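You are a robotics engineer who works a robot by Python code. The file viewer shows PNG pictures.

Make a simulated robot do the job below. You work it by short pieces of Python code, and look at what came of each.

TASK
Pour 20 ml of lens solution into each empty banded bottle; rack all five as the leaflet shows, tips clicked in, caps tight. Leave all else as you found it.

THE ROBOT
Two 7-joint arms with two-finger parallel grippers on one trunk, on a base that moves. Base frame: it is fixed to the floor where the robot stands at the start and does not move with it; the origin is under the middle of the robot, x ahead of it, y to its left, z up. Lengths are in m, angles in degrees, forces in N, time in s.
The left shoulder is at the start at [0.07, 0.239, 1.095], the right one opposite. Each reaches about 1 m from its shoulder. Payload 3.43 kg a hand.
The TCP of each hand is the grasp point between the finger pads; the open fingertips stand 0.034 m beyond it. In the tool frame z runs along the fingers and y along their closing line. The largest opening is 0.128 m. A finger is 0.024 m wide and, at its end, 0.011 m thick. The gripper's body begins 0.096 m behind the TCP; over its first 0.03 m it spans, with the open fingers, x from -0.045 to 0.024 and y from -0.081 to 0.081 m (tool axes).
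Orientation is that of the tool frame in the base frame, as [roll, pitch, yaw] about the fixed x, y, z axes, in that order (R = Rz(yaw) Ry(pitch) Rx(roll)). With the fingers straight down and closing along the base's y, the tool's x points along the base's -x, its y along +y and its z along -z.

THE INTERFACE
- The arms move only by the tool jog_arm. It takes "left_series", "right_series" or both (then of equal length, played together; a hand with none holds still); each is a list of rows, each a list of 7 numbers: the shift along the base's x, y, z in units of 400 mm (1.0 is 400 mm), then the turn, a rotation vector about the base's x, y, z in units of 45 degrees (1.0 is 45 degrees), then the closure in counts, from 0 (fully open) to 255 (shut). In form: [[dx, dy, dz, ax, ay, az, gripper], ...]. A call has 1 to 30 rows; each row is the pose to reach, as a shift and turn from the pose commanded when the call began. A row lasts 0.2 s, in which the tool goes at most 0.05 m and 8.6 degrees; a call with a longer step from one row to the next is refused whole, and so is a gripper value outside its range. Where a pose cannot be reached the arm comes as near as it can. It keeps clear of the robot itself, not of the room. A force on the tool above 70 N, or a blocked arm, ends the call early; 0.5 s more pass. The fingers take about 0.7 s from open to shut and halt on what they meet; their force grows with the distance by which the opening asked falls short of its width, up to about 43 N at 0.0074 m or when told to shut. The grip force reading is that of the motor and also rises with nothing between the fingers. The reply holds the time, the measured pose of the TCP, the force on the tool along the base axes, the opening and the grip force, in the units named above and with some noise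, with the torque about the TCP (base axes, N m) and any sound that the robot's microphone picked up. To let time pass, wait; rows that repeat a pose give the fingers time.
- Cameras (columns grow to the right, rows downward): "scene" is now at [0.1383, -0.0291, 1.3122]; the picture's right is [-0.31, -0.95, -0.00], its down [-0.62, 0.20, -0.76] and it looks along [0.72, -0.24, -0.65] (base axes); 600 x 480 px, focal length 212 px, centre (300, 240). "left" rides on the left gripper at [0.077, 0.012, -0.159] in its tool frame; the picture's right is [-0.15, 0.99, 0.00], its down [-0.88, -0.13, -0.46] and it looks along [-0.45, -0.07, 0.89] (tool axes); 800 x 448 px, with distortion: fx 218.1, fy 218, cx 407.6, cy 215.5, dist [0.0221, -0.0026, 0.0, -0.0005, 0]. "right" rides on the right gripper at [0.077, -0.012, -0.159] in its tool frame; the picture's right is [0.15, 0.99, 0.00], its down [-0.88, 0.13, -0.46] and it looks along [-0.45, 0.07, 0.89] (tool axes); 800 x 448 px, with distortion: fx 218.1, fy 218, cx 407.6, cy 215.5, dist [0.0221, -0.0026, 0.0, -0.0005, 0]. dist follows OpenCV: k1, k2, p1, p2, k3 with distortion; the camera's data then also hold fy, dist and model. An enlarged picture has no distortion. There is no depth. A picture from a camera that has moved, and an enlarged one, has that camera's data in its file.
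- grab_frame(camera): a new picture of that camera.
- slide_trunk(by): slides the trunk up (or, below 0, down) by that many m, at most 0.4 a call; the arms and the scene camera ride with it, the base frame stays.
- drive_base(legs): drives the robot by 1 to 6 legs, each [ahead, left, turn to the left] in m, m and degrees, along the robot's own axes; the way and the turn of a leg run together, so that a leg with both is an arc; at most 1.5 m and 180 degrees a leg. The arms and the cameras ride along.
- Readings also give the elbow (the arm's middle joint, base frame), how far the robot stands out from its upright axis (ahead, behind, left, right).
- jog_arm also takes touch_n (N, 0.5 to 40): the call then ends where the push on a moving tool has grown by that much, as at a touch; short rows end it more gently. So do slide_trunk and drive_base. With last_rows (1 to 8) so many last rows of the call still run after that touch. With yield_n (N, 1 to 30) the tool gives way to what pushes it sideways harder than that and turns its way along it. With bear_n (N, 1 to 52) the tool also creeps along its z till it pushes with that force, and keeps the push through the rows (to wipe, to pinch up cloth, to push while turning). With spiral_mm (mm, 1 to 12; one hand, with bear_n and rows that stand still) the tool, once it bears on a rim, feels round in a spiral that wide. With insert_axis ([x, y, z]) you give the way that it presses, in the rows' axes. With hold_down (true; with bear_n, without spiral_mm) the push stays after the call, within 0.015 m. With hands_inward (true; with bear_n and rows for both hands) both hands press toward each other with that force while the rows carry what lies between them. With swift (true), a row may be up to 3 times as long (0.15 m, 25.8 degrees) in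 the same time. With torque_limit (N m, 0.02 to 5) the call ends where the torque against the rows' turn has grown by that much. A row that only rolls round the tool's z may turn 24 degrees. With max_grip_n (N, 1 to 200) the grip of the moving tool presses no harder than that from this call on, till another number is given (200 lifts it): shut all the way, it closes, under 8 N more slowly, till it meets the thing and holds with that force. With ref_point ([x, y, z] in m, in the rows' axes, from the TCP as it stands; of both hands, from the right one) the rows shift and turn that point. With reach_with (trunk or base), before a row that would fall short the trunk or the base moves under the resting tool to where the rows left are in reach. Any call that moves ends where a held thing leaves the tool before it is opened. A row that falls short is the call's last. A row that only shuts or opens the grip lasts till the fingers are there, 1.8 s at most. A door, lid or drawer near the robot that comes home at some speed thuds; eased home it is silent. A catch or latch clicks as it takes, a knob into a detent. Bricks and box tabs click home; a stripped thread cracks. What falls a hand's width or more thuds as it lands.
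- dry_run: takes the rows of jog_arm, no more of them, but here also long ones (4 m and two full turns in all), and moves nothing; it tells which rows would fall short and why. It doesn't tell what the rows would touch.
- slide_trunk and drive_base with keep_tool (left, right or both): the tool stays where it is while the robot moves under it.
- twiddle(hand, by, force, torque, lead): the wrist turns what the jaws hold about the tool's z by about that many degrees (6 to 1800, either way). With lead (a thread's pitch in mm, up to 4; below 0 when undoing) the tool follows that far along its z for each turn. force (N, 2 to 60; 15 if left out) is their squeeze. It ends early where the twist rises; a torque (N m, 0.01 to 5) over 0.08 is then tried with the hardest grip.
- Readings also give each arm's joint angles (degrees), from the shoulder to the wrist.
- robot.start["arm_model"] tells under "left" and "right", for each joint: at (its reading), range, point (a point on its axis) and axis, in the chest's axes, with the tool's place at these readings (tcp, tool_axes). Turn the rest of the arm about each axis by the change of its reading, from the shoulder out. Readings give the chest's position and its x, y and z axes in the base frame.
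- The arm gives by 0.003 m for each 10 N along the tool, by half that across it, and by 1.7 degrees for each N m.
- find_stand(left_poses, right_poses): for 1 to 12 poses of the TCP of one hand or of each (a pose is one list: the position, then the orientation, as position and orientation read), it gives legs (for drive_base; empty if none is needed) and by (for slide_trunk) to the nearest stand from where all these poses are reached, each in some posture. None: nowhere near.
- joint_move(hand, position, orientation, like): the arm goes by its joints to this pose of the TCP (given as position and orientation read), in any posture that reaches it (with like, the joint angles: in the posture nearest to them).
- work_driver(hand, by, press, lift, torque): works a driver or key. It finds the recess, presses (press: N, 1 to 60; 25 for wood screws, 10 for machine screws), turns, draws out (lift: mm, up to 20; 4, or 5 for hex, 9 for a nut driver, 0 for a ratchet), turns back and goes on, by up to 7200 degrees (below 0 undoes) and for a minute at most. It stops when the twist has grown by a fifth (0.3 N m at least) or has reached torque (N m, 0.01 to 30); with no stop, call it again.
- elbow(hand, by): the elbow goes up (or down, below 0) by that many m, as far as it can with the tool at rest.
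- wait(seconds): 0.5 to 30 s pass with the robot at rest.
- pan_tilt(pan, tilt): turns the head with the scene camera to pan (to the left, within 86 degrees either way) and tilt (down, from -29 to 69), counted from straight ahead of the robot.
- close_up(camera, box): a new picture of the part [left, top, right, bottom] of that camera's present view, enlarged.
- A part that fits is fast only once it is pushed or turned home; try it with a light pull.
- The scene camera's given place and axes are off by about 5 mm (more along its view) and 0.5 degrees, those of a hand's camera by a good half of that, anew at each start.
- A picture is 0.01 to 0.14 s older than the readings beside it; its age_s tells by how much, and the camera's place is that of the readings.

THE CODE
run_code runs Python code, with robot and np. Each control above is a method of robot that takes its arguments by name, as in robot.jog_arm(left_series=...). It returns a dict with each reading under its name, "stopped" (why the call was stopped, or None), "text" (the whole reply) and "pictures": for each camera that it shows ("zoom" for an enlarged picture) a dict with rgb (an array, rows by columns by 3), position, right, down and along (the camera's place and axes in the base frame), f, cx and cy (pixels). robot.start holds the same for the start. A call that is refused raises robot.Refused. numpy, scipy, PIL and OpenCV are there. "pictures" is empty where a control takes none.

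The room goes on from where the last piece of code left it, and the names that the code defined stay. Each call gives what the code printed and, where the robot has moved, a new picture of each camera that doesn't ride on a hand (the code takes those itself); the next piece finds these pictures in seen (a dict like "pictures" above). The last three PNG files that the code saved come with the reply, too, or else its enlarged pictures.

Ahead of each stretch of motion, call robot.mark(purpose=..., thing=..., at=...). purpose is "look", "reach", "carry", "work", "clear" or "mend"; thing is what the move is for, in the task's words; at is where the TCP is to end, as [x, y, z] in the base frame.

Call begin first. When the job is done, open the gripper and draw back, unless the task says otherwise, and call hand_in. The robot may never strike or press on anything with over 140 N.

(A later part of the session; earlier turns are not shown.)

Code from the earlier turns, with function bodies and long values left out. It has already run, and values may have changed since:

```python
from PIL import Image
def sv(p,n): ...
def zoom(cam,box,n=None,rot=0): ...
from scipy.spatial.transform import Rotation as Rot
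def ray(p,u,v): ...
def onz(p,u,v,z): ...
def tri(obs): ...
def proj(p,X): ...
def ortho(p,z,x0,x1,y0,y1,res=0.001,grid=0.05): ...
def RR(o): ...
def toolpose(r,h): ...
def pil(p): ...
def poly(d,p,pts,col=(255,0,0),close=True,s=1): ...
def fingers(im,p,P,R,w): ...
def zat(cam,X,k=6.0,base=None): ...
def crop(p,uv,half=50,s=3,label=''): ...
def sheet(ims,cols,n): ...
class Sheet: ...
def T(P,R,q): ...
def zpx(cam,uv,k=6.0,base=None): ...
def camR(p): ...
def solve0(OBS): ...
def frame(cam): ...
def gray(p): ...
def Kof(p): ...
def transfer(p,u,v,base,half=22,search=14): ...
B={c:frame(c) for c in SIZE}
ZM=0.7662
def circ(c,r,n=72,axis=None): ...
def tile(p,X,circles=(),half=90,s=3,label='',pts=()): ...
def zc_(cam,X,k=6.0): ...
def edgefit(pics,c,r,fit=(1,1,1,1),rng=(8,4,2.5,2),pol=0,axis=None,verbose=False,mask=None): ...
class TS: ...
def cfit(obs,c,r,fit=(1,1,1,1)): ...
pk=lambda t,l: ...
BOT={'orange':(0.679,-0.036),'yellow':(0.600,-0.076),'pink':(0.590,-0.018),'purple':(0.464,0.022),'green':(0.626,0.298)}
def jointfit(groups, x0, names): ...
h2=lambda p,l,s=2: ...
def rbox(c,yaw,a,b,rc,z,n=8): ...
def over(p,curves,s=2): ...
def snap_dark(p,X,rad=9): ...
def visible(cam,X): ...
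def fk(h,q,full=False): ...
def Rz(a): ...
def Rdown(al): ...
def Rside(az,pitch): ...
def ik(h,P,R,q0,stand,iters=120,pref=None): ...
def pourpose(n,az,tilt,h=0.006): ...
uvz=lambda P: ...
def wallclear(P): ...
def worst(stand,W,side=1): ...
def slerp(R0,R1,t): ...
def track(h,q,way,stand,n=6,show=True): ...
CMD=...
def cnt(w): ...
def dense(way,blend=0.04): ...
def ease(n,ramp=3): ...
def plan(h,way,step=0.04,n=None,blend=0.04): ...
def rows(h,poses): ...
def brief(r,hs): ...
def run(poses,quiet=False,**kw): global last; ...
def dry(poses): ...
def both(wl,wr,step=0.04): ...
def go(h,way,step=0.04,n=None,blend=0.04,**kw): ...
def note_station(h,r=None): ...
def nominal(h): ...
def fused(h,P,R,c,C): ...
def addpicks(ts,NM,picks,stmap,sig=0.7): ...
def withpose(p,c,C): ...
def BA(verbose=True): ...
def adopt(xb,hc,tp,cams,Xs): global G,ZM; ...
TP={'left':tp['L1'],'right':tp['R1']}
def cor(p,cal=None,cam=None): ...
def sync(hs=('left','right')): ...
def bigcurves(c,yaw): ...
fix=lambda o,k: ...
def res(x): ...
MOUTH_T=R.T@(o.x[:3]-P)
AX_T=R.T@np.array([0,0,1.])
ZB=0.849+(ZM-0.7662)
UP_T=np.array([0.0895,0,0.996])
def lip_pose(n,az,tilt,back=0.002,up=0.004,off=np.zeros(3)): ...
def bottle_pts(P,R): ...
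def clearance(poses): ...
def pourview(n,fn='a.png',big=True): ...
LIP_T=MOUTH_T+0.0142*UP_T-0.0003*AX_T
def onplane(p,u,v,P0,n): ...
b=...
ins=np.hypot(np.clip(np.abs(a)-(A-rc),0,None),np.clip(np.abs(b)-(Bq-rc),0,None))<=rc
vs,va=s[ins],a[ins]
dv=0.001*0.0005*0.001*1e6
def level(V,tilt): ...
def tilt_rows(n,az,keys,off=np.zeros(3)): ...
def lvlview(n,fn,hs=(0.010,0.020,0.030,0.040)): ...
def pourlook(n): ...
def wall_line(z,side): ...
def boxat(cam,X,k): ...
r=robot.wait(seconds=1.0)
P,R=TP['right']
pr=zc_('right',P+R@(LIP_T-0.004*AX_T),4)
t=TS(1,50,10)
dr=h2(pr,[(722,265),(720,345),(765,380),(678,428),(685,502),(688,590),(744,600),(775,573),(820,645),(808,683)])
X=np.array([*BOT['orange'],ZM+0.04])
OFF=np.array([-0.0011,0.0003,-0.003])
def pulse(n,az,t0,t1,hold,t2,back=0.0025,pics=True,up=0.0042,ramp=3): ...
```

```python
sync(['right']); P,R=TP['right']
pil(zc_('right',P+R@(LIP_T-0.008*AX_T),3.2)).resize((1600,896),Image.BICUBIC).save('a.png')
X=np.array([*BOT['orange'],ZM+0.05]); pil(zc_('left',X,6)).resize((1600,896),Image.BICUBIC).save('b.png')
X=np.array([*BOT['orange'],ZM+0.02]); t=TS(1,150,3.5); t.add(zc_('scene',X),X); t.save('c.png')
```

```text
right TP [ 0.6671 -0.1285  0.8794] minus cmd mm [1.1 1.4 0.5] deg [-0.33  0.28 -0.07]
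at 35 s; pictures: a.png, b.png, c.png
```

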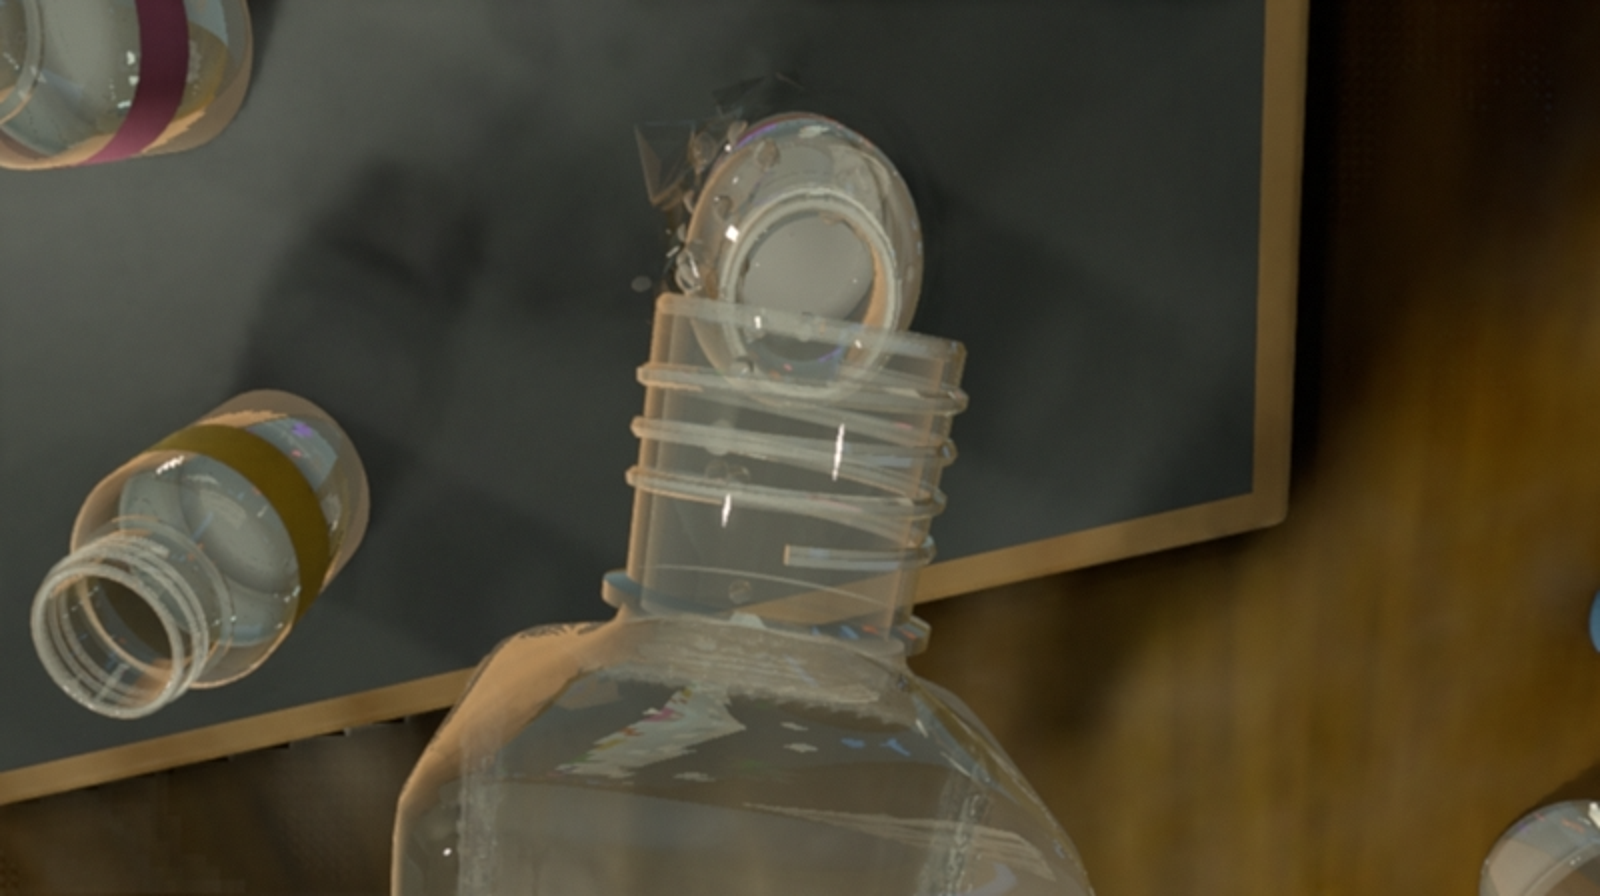

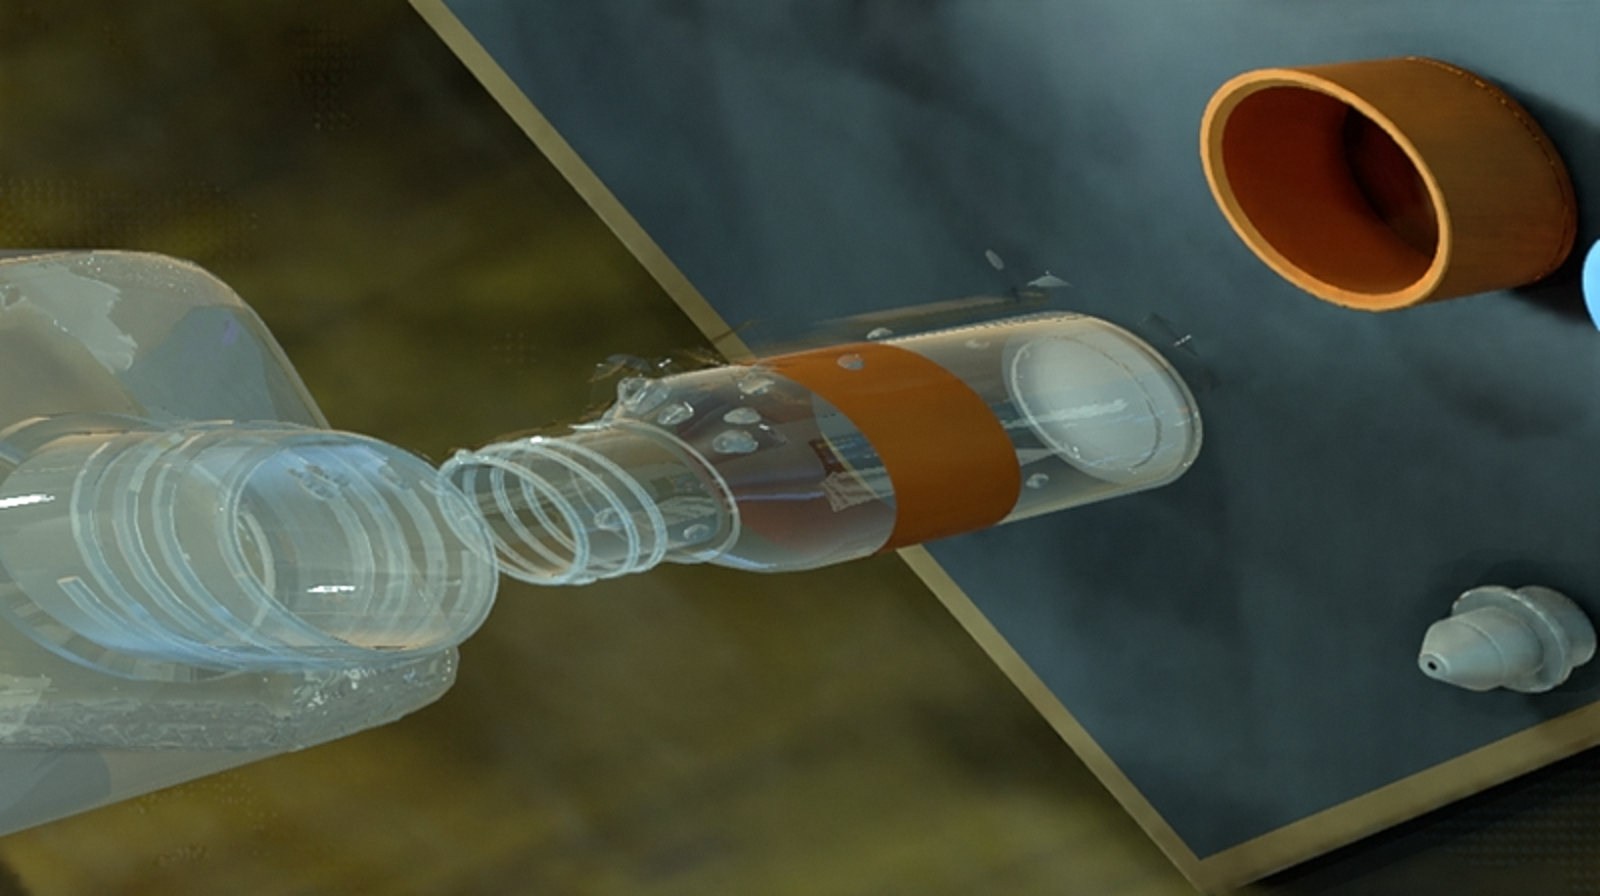

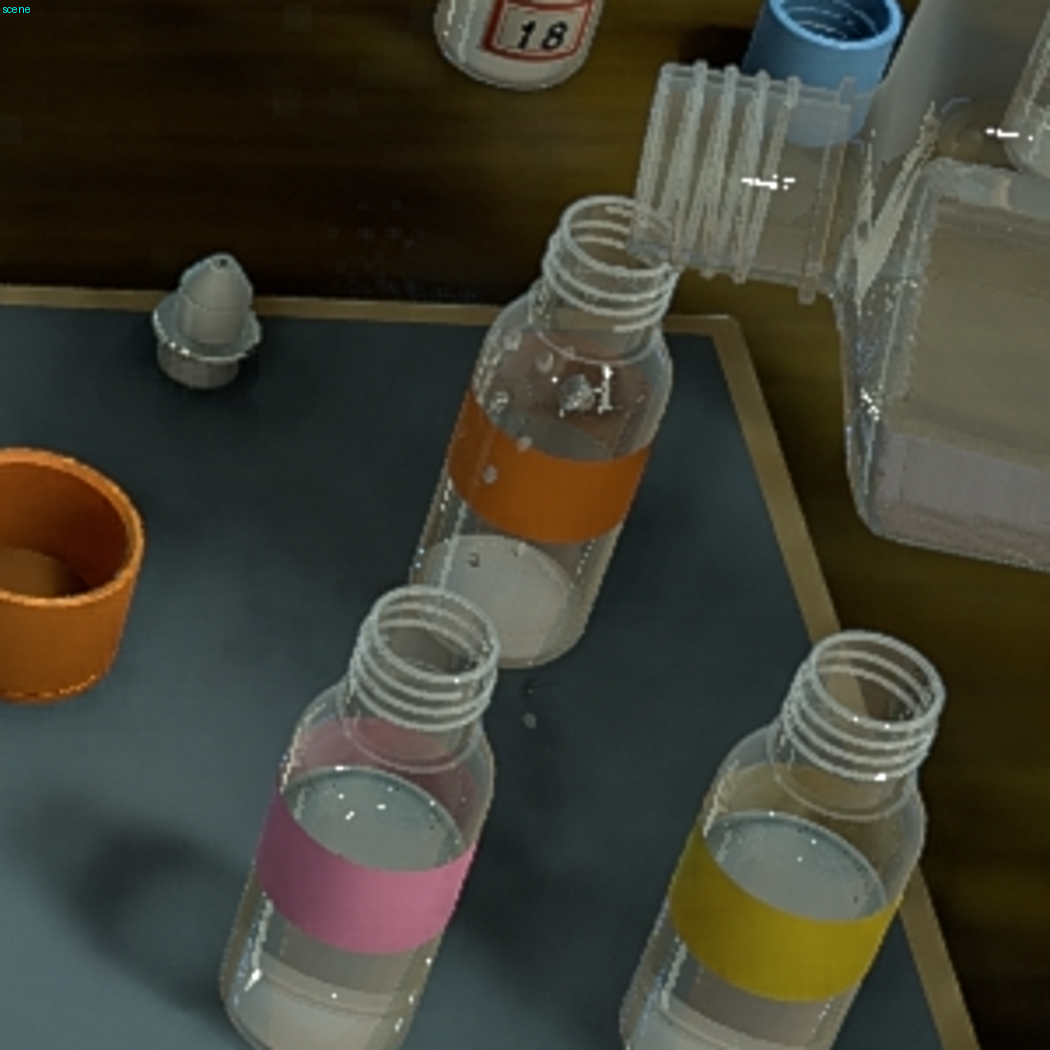

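```python
vb=b[ins]
def head(V,tilt,roll):
    t=np.radians(tilt); ro=np.radians(roll); dn=va*np.cos(ro)+vb*np.sin(ro)
    z=vs*np.cos(t)-(dn-0.0129)*np.sin(t); k=int(V/dv); return (np.partition(z,k)[k]+0.027*np.cos(t))*1000
for ro in (0,12,22,28): print(ro,[(t,round(float(head(157,t,ro)),2)) for t in (96,97,98,98.5,99,100)])
print([(V,round(float(head(V,99,22)),2)) for V in (157,147,137,127,117)])
ROLL=0.0
def lip_pose(n,az,tilt,back=0.002,up=0.004,off=np.zeros(3),roll=None):
    roll=ROLL if roll is None else roll
    R=Rside(az,tilt+5.13); d=np.array([np.cos(np.radians(az)),np.sin(np.radians(az)),0])
    mouth=np.array([*BOT[n],ZB+up])-back*d+off-R@(LIP_T-MOUTH_T)
    R=Rot.from_rotvec(R@AX_T*np.radians(roll)).as_matrix()@R
    return mouth-R@MOUTH_T,R
P,R=lip_pose('orange',85,96,0.003,0.004,OFF,22); print(P,R[:,1],R[:,2],clearance([(P,R,0)]))
ps=[(*lip_pose('orange',85,96.8-1.3*np.sin(min(1,x*2)*np.pi/2),0.0025+0.001*x,0.0042+0.003*min(1,3*x),OFF,22*x),255) for x in ease(9,4)[0]]
dry({'right':ps})
```

```text
0 [(96, -1.73), (97, -0.11), (98, 1.47), (98.5, 2.24), (99, 3.02), (100, 4.54)]
12 [(96, -1.22), (97, 0.37), (98, 1.91), (98.5, 2.66), (99, 3.4), (100, 4.85)]
22 [(96, -0.17), (97, 1.33), (98, 2.79), (98.5, 3.5), (99, 4.21), (100, 5.58)]
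28 [(96, 0.6), (97, 2.05), (98, 3.46), (98.5, 4.15), (99, 4.83), (100, 6.17)]
[(157, 4.21), (147, 3.29), (137, 2.36), (127, 1.4), (117, 0.4)]
[ 0.6663 -0.1308  0.8771] [ 0.9202 -0.1199 -0.3725] [-0.3879 -0.1528 -0.909 ] [(0.822, 0.014)]
every row is in reach
at 35 s; pictures: scene
```

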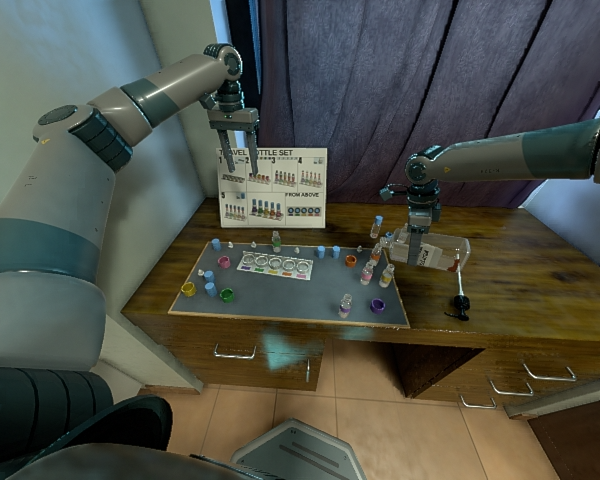

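```python
robot.mark(purpose='work',thing='pour 20 ml into the orange-banded bottle',at=[float(x) for x in lip_pose('orange',85,98,0.0035,0.0042,OFF,22)[0]])
ps=[(*lip_pose('orange',85,96.8-2.0*np.sin(min(1,x*2.5)*np.pi/2),0.0025+0.001*x,0.0042+0.0025*min(1,4*x),OFF,22*x),255) for x in ease(12,5)[0]]
r=run({'right':ps}); ROLL=22.0
sync(['right'])
def lipview(n,fn='a.png'):
    P,R=TP['right']; M=np.array([*BOT[n],ZB]); C=P+R@MOUTH_T; ax=R@AX_T; mouth=circ(C,0.0142,axis=ax); lip=mouth[mouth[:,2].argmin()]
    dn=np.array([0,0,-1.])+ax*ax[2]; dn/=np.linalg.norm(dn); lip=C+0.0142*dn
    t=TS(3,130,2); s=TS(1,43,6)
    t.add(zc_('right',M,4),M,[(M,0.0088),mouth],pts=[lip]); t.add(zc_('left',M,6),M,[(M,0.0088),mouth],pts=[lip]); s.add(zc_('scene',M),M,[(M,0.0088),mouth],pts=[lip])
    sheet([t.t[0][3],t.t[1][3],s.t[0][3]],3,fn); print('lip - mouth centre (mm)',((lip-M)*1000).round(1)); return t
t=lipview('orange')
```

```text
t 38.1
 right P [ 0.6688 -0.131   0.8787] dP(mm) [2.6 0.8 0.8] dR [-0.3  0.3  0.1] F [0.3, -0.2, -2.3] T [0.01, -0.02, -0.02] w 0.0630 gf 25.6 q [104, 11, -121, 59, -55, 96, -45] elbow uvz [ 0.39 -0.41  1.18]
  * right joints allow a turn about the tool's z of: [220.0, -130.0]
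right TP [ 0.6681 -0.1304  0.8784] minus cmd mm [1.9 1.4 0.5] deg [-0.3   0.2   0.08]
lip - mouth centre (mm) [ 0.4 -1.6  3.7]
at 38 s; pictures: scene, a.png
```

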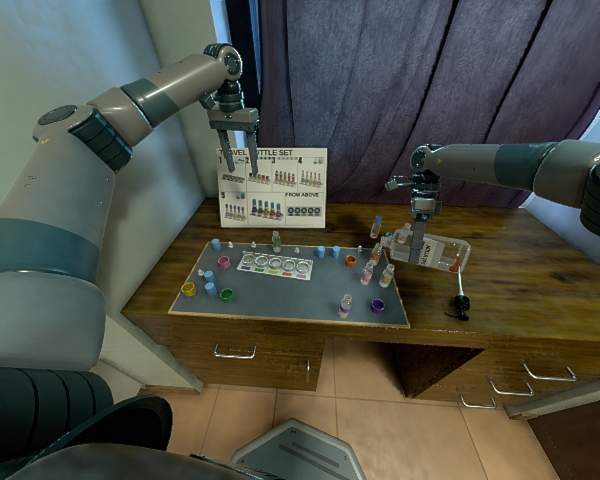

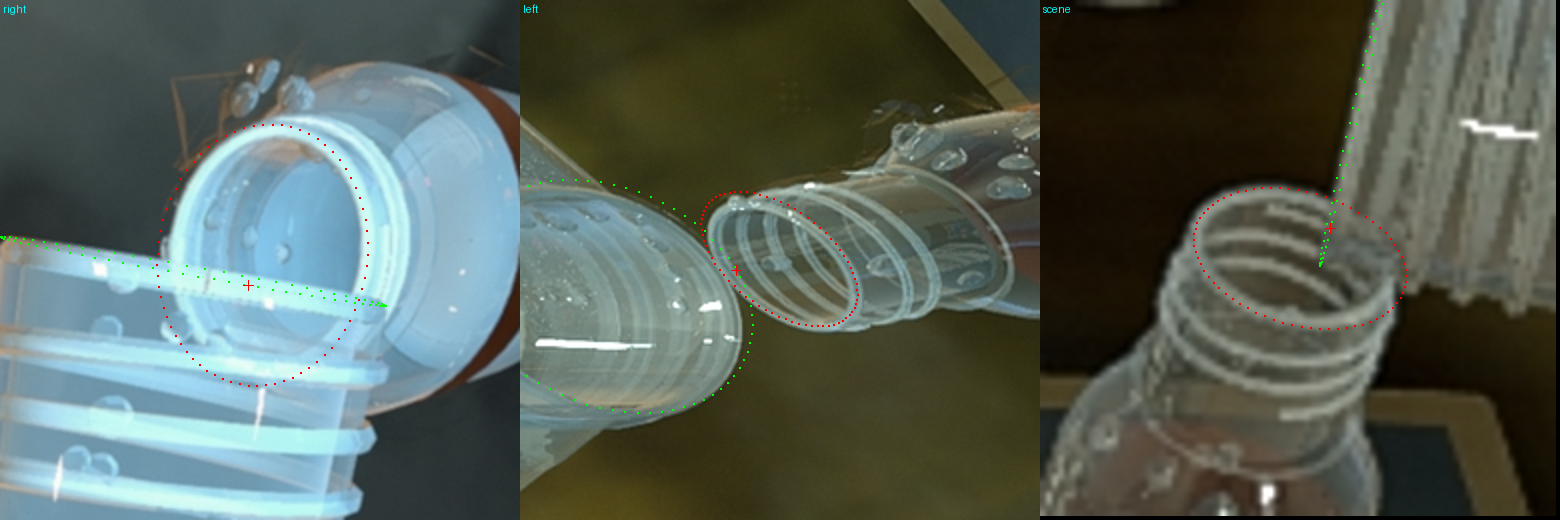

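```python
OFF=np.array([-0.0005,0.0,-0.003])
def burst(n,az,t0,t1,hold,t2,back=0.004,up=0.0055,cams=('right','left','right','left','right','left'),ramp=4):
    M=np.array([*BOT[n],ZB]); bx={'scene':boxat('scene',M+[0,0,-0.033],6),'right':boxat('right',M-np.array([0,0.004,0]),4.2),'left':boxat('left',M+[0,0,-0.04],6)}
    keys=[(t0+(t1-t0)*x,back,up) for x in list(np.sin(np.arange(1,ramp+1)/ramp*np.pi/2))+[1]*hold]
    r=run({'right':tilt_rows(n,az,keys,OFF)},quiet=True); ta=r['t']; da=np.degrees(Rot.from_matrix(toolpose(r,'right')[1]@CMD['right'][1].T).as_rotvec())
    ims=[pil(zoom(c,bx[c])) for c in cams]
    r=run({'right':tilt_rows(n,az,[(t,back,up) for t in (t1+(t2-t1)*0.6,t2)],OFF)}); print('top at',ta,da.round(2))
    if ims: sheet(ims,2,'b.png')
    robot.wait(seconds=0.5); return ims
ims=burst('orange',85,94.8,97.4,3,95.5)
X=np.array([*BOT['orange'],ZM+0.05]); pil(zc_('left',X,6)).resize((1600,896),Image.BICUBIC).save('a.png')
```

```text
t 41.4
 right P [ 0.6682 -0.1316  0.8787] dP(mm) [1.5 0.7 0.9] dR [-0.1  0.1  0.2] F [0.9, -0.2, -2.1] T [0.06, 0.01, 0.01] w 0.0630 gf 26.2 q [104, 11, -121, 59, -55, 96, -45] elbow uvz [ 0.39 -0.41  1.18]
  * right joints allow a turn about the tool's z of: [220.0, -130.0]
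top at 40.3 [-0.    0.26  0.07]
at 43 s; pictures: scene, b.png, a.png
```

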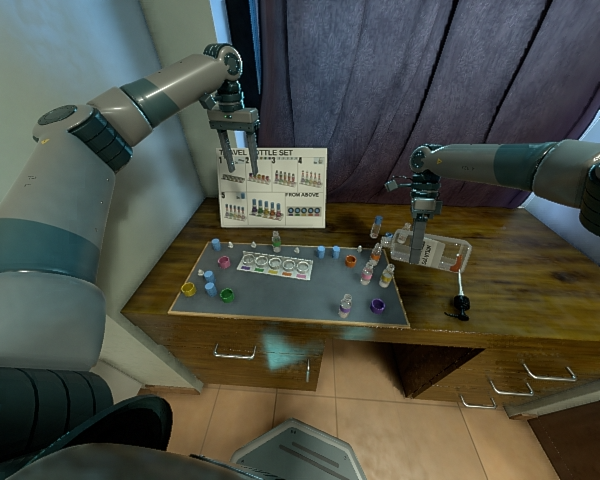

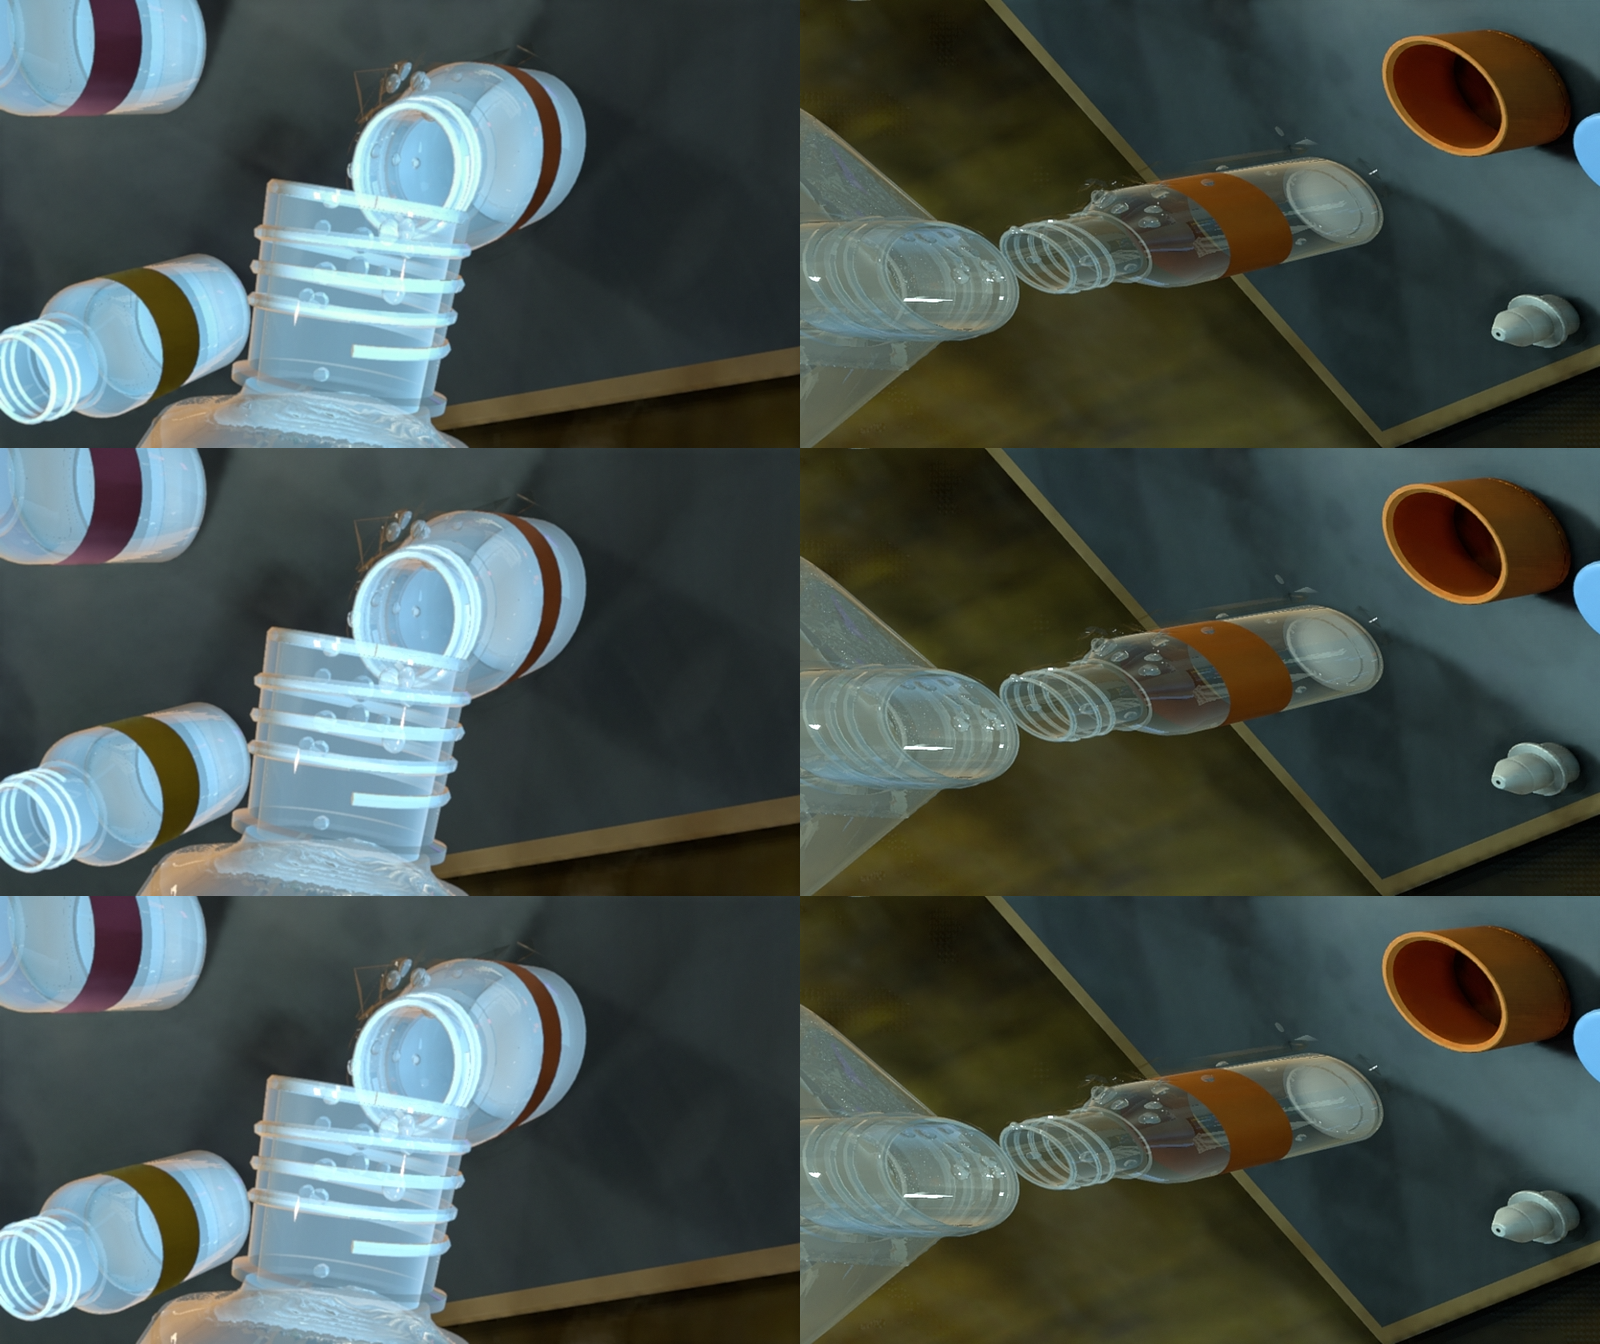

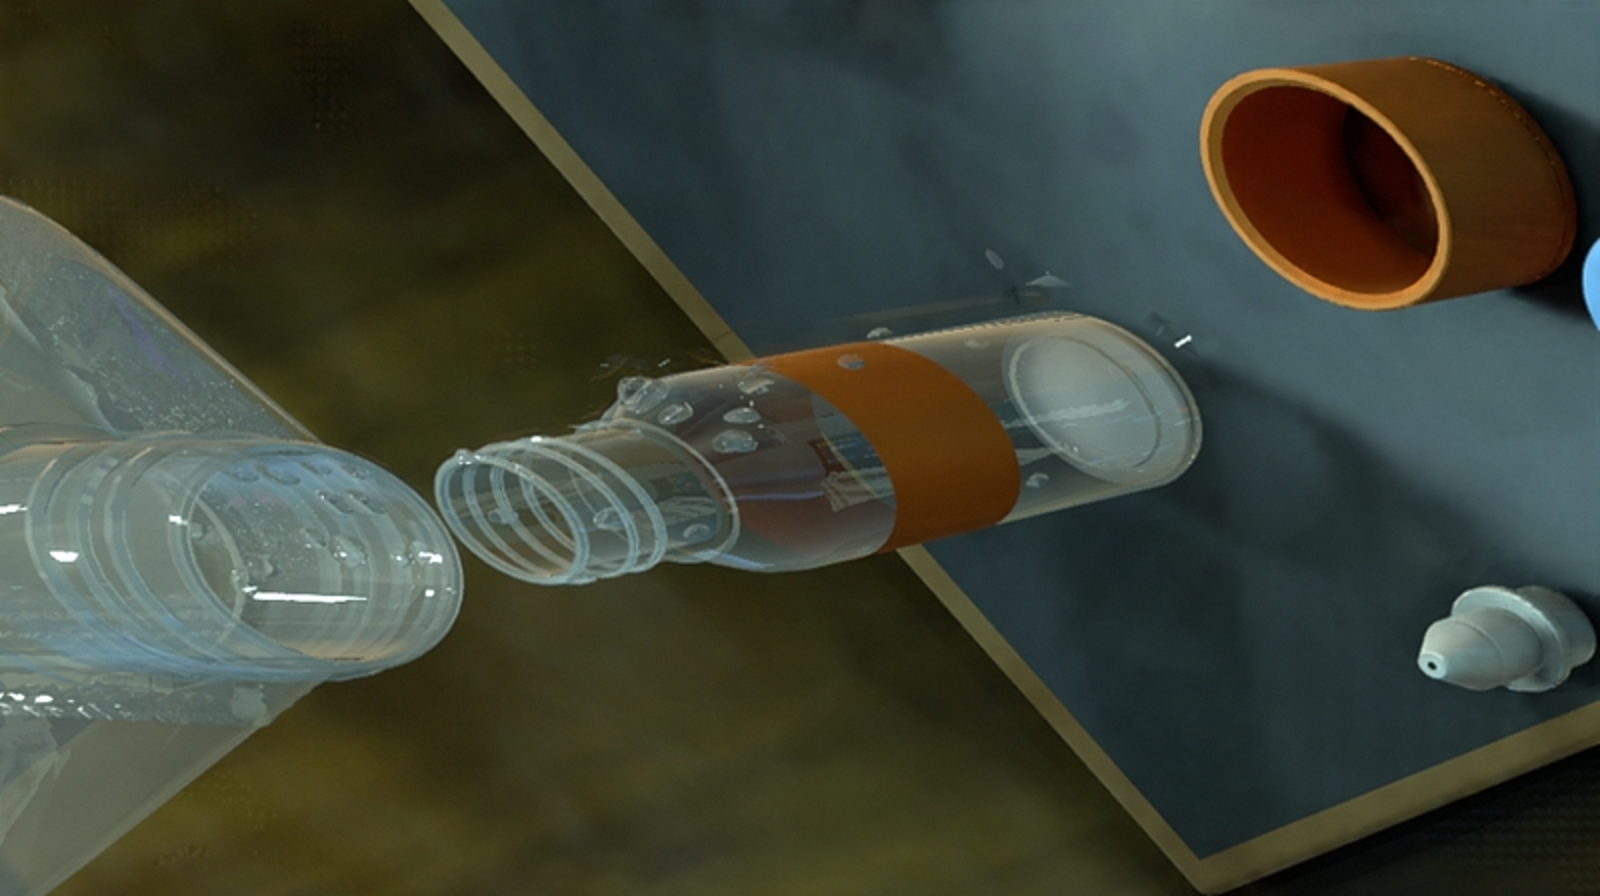

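```python
ims=burst('orange',85,95.5,98.2,4,96.0)
X=np.array([*BOT['orange'],ZM+0.05]); pil(zc_('left',X,6)).resize((1600,896),Image.BICUBIC).save('a.png')
```

```text
t 45.4
 right P [ 0.6683 -0.1319  0.88  ] dP(mm) [1.5 0.2 1.4] dR [-0.4  0.3  0.2] F [-0.3, 0.7, -1.5] T [0.04, -0.01, 0.02] w 0.0630 gf 26.2 q [104, 10, -121, 59, -55, 97, -45] elbow uvz [ 0.39 -0.41  1.18]
  * right joints allow a turn about the tool's z of: [220.0, -130.0]
top at 44.3 [-0.31  0.15  0.19]
at 48 s; pictures: scene, b.png, a.png
```

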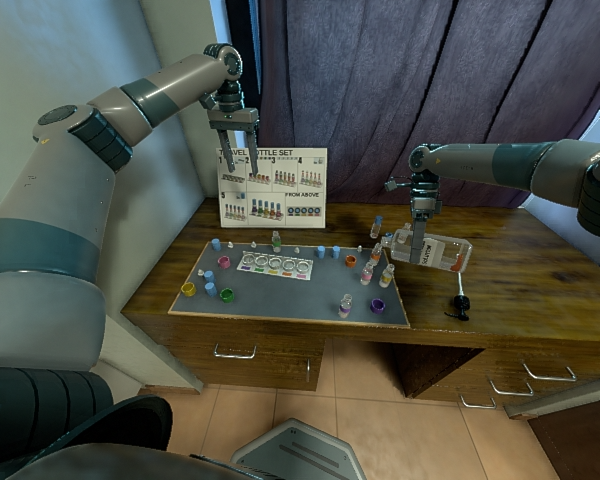

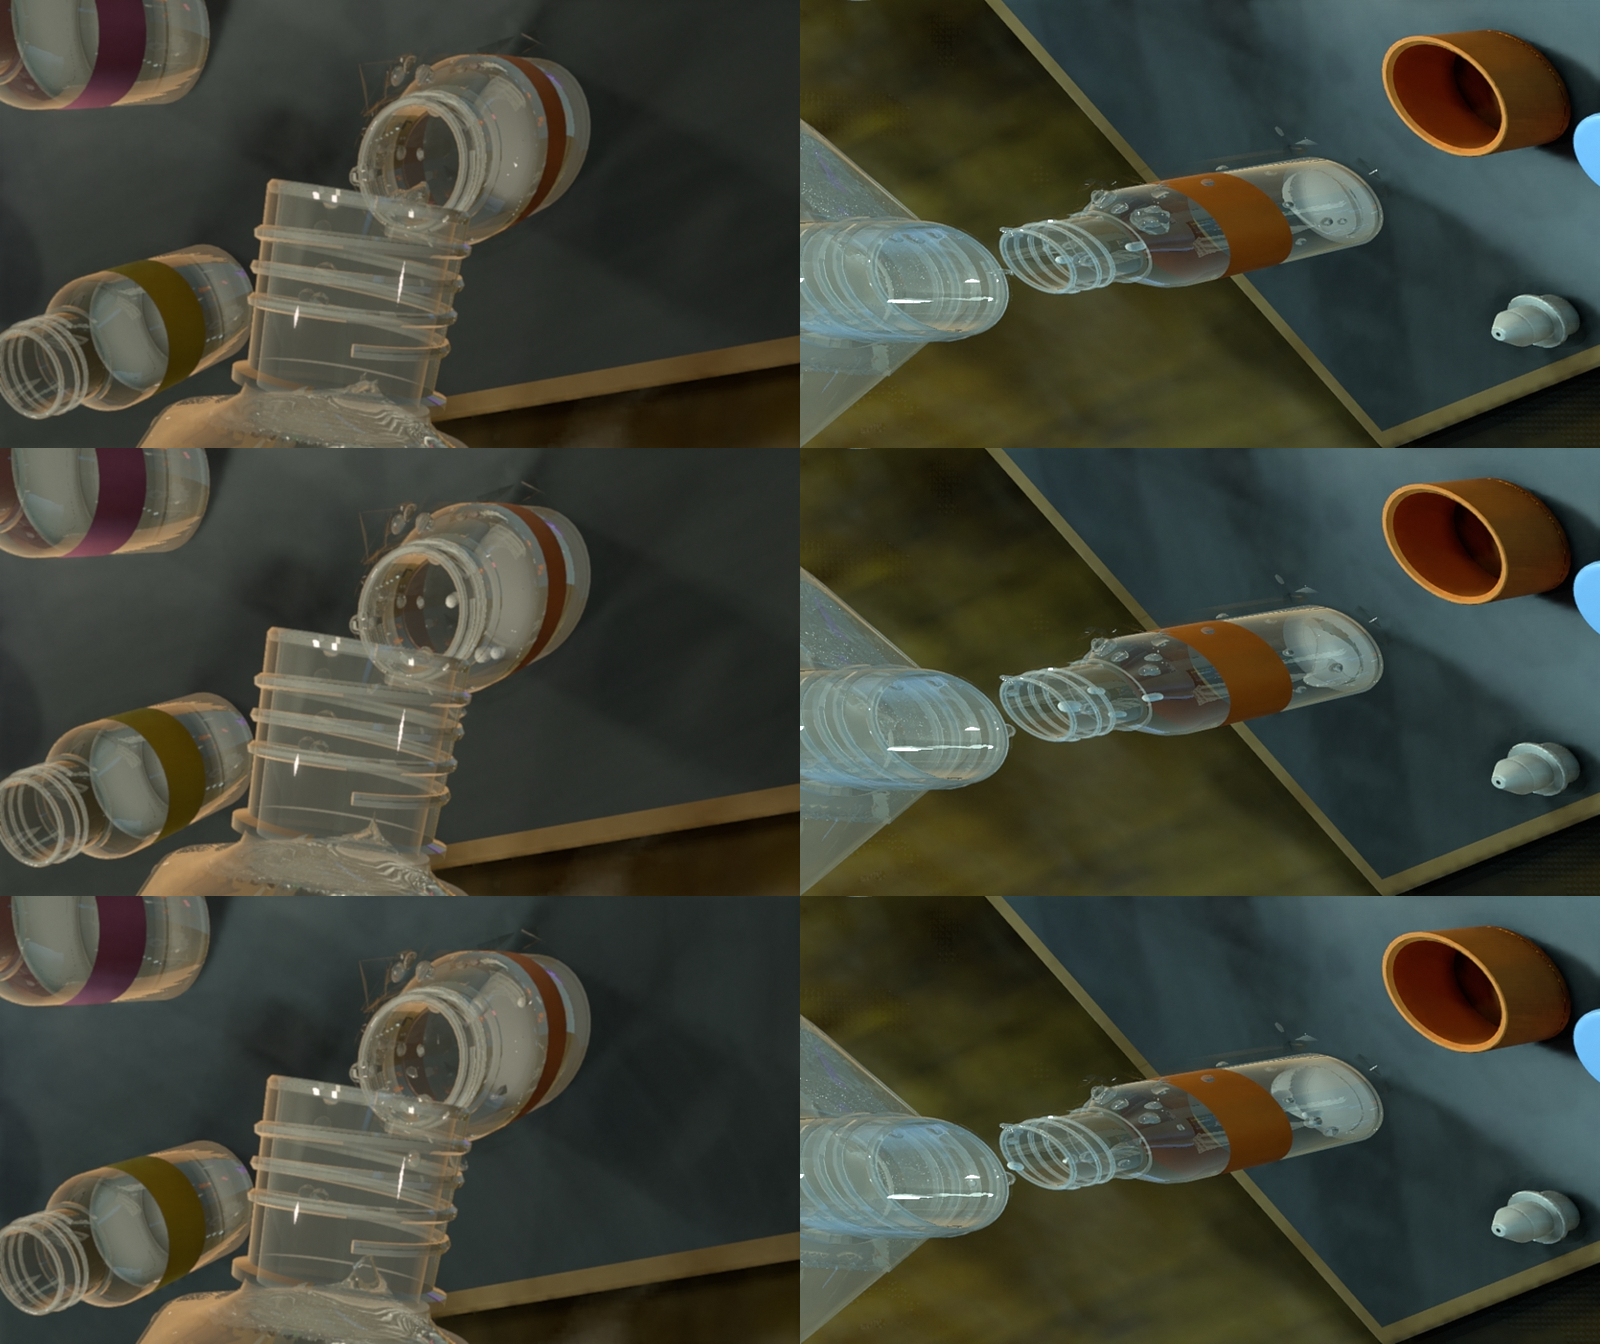

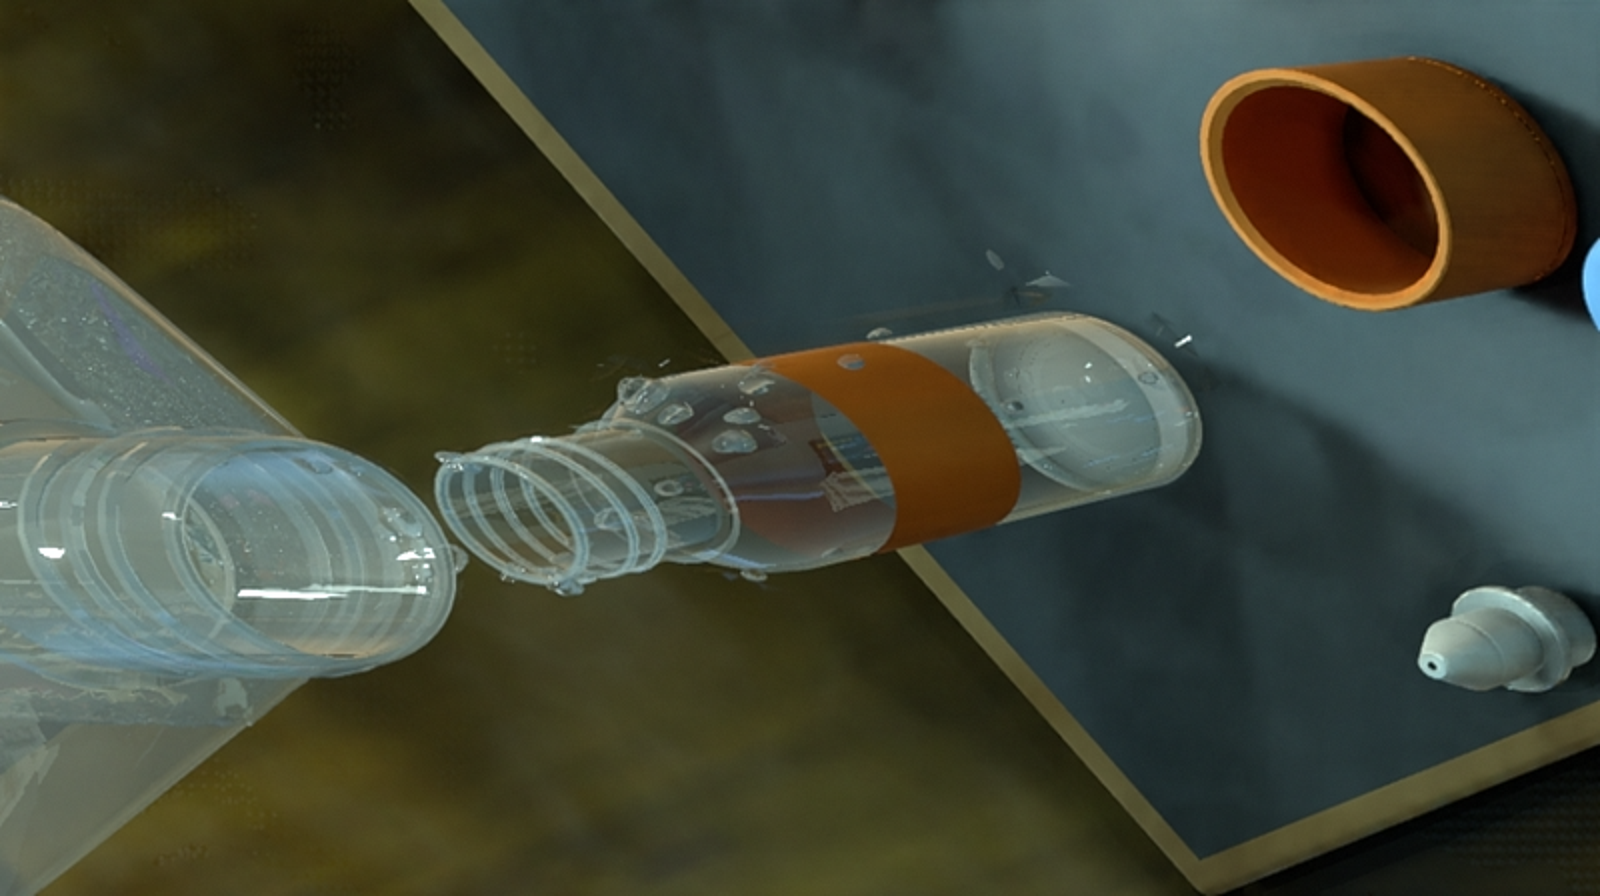

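```python
sync(['right'])
def lvl2(n,hs,fn='a.png',zc=0.025,half=170):
    B['scene']=frame('scene'); X=np.array([*BOT[n],ZM+zc]); cs=[((*BOT[n],ZM+h),0.0129) for h in hs]
    t=TS(2,65,6); p=zc_('scene',X); t.add(p,X,[]); t.add(p,X,cs)
    t2=TS(2,half,390/half); p=zc_('left',X); t2.add(p,X,[]); t2.add(p,X,cs+[((*BOT[n],ZM+0.0317),0.0142)])
    sheet([q[3] for q in t.t+t2.t],2,fn); return t,t2
lvl2('orange',(0.002,0.008)); t=lipview('orange','b.png')
```

```text
right TP [ 0.6675 -0.1323  0.8809] minus cmd mm [ 0.7 -0.2  2.3] deg [-0.39  0.34  0.16]
lip - mouth centre (mm) [-0.4 -4.1  4.1]
at 48 s; pictures: a.png, b.png
```

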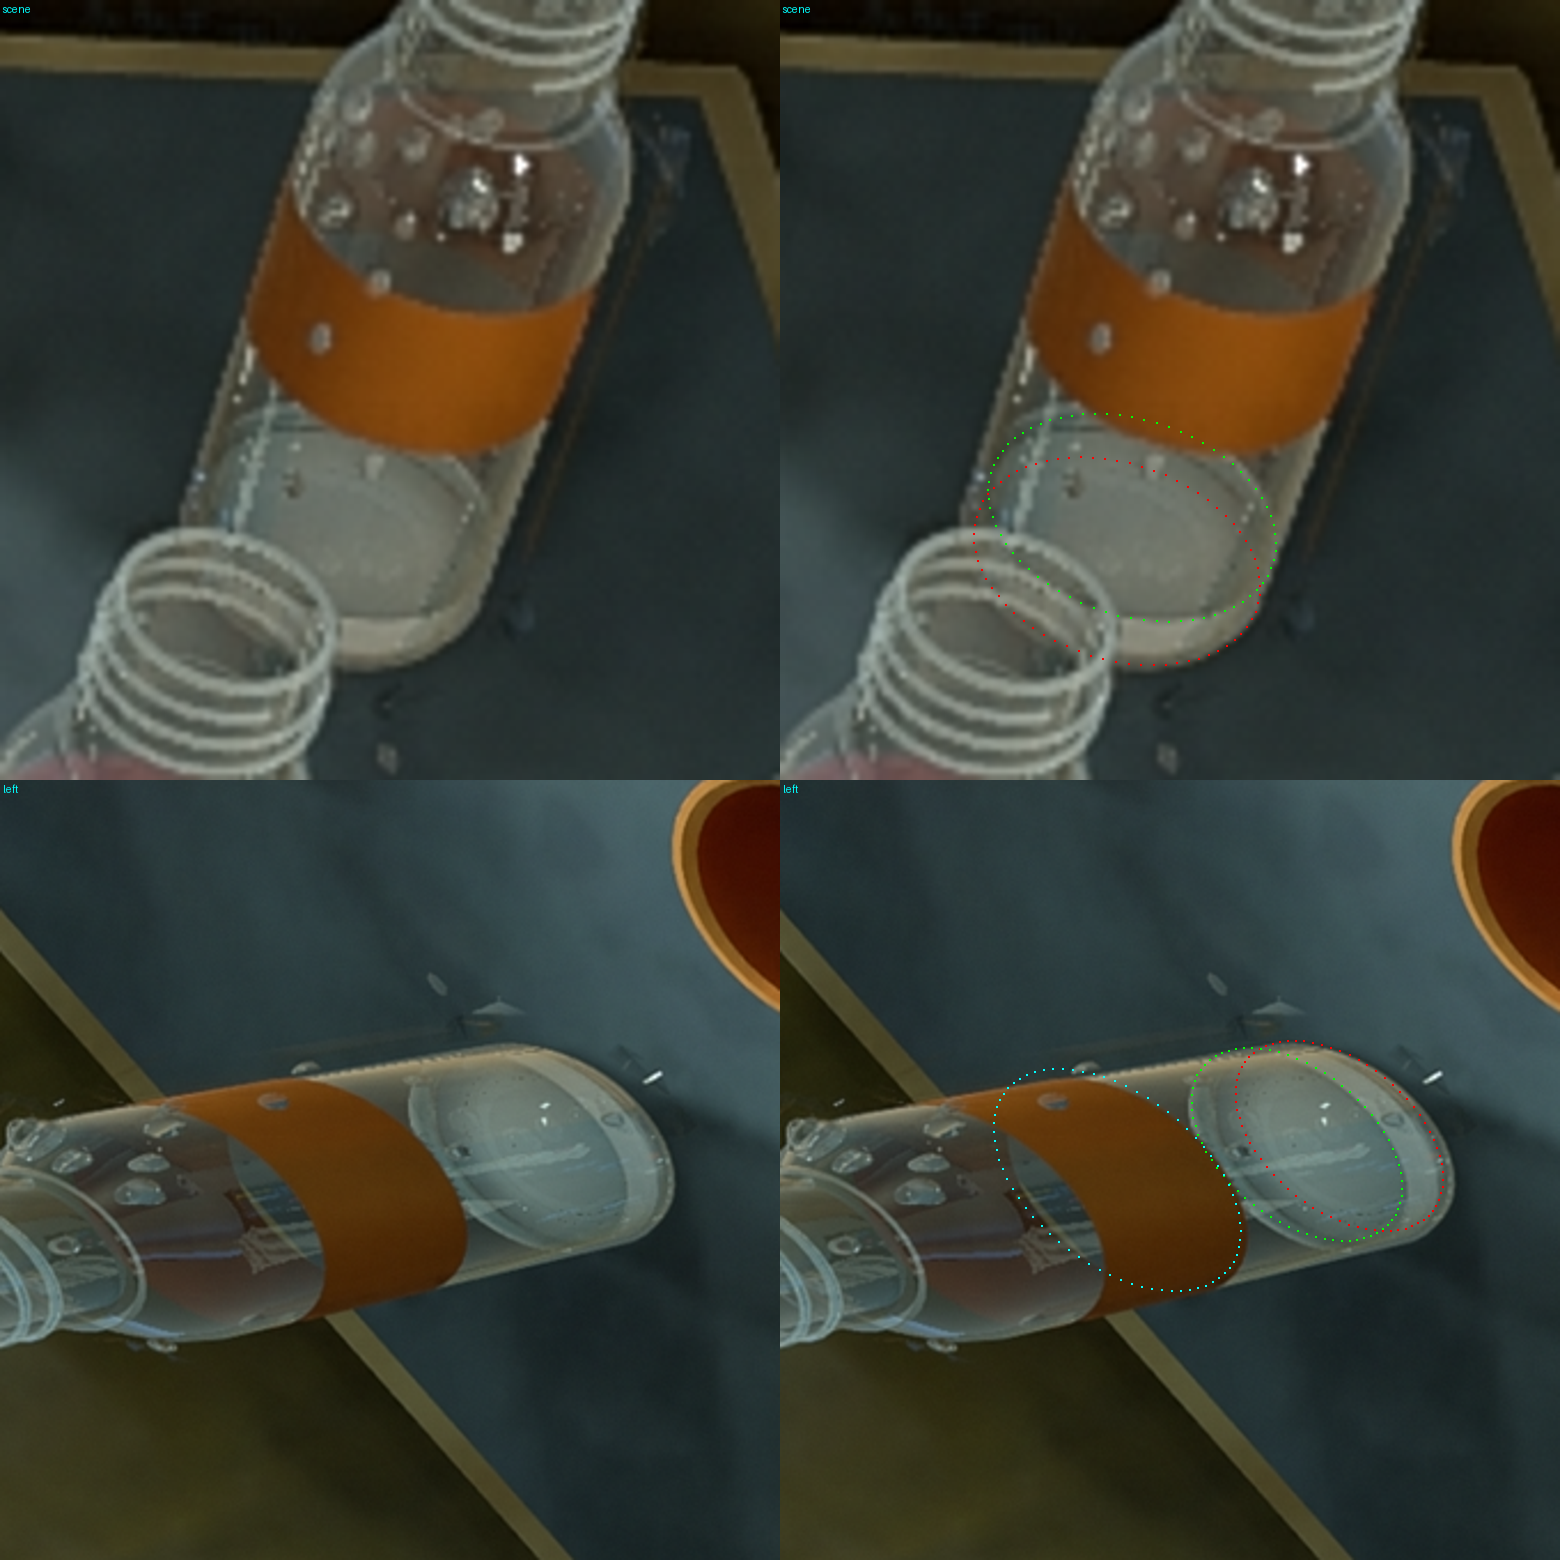

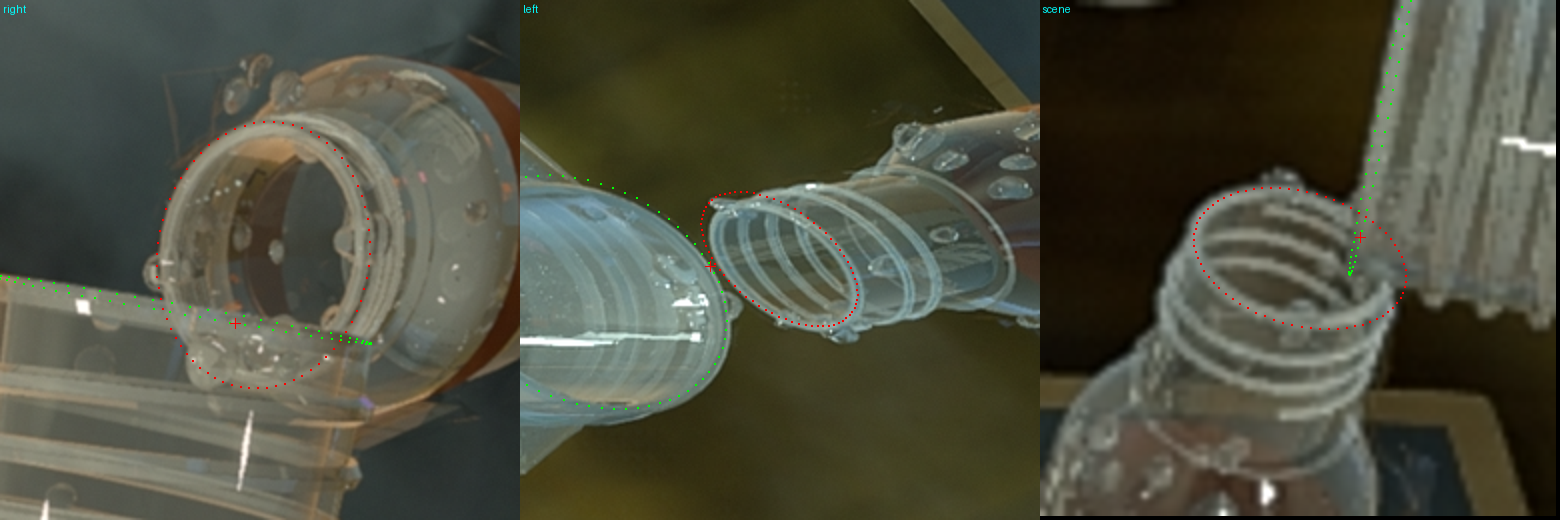

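```python
def flowpics(n,cams=('right','left','right','left'),fn='b.png'):
    M=np.array([*BOT[n],ZB]); bx={'scene':boxat('scene',M+[0,0,-0.033],6),'right':boxat('right',M-np.array([0,0.001,0.005]),4.5),'left':boxat('left',M+[0,0,-0.04],6)}
    ims=[pil(zoom(c,bx[c])) for c in cams]; sheet(ims,2,fn)
keys=[(96+2.15*np.sin(x*np.pi/2),0.004-0.0025*min(1,2*x),0.0055-0.0013*min(1,2*x)) for x in np.arange(1,8)/7]+[(98.15+0.02*i,0.0015,0.0042) for i in range(1,8)]
r=run({'right':tilt_rows('orange',85,keys,OFF)})
flowpics('orange'); 
X=np.array([*BOT['orange'],ZM+0.03]); t=TS(1,90,5); t.add(zc_('scene',X),X,[((*BOT['orange'],ZM+h),0.0129) for h in (0.015,0.025)]); t.save('a.png')
```

```text
t 50.8
 right P [ 0.6679 -0.1289  0.8824] dP(mm) [ 0.8 -0.3  1.6] dR [0.1 0.3 0.1] F [0.7, 0.8, -2.8] T [0.04, 0.01, 0.0] w 0.0630 gf 25.9 q [104, 9, -122, 58, -55, 98, -44] elbow uvz [ 0.39 -0.4   1.18]
  * right joints allow a turn about the tool's z of: [220.0, -130.0]
at 52 s; pictures: scene, b.png, a.png
```

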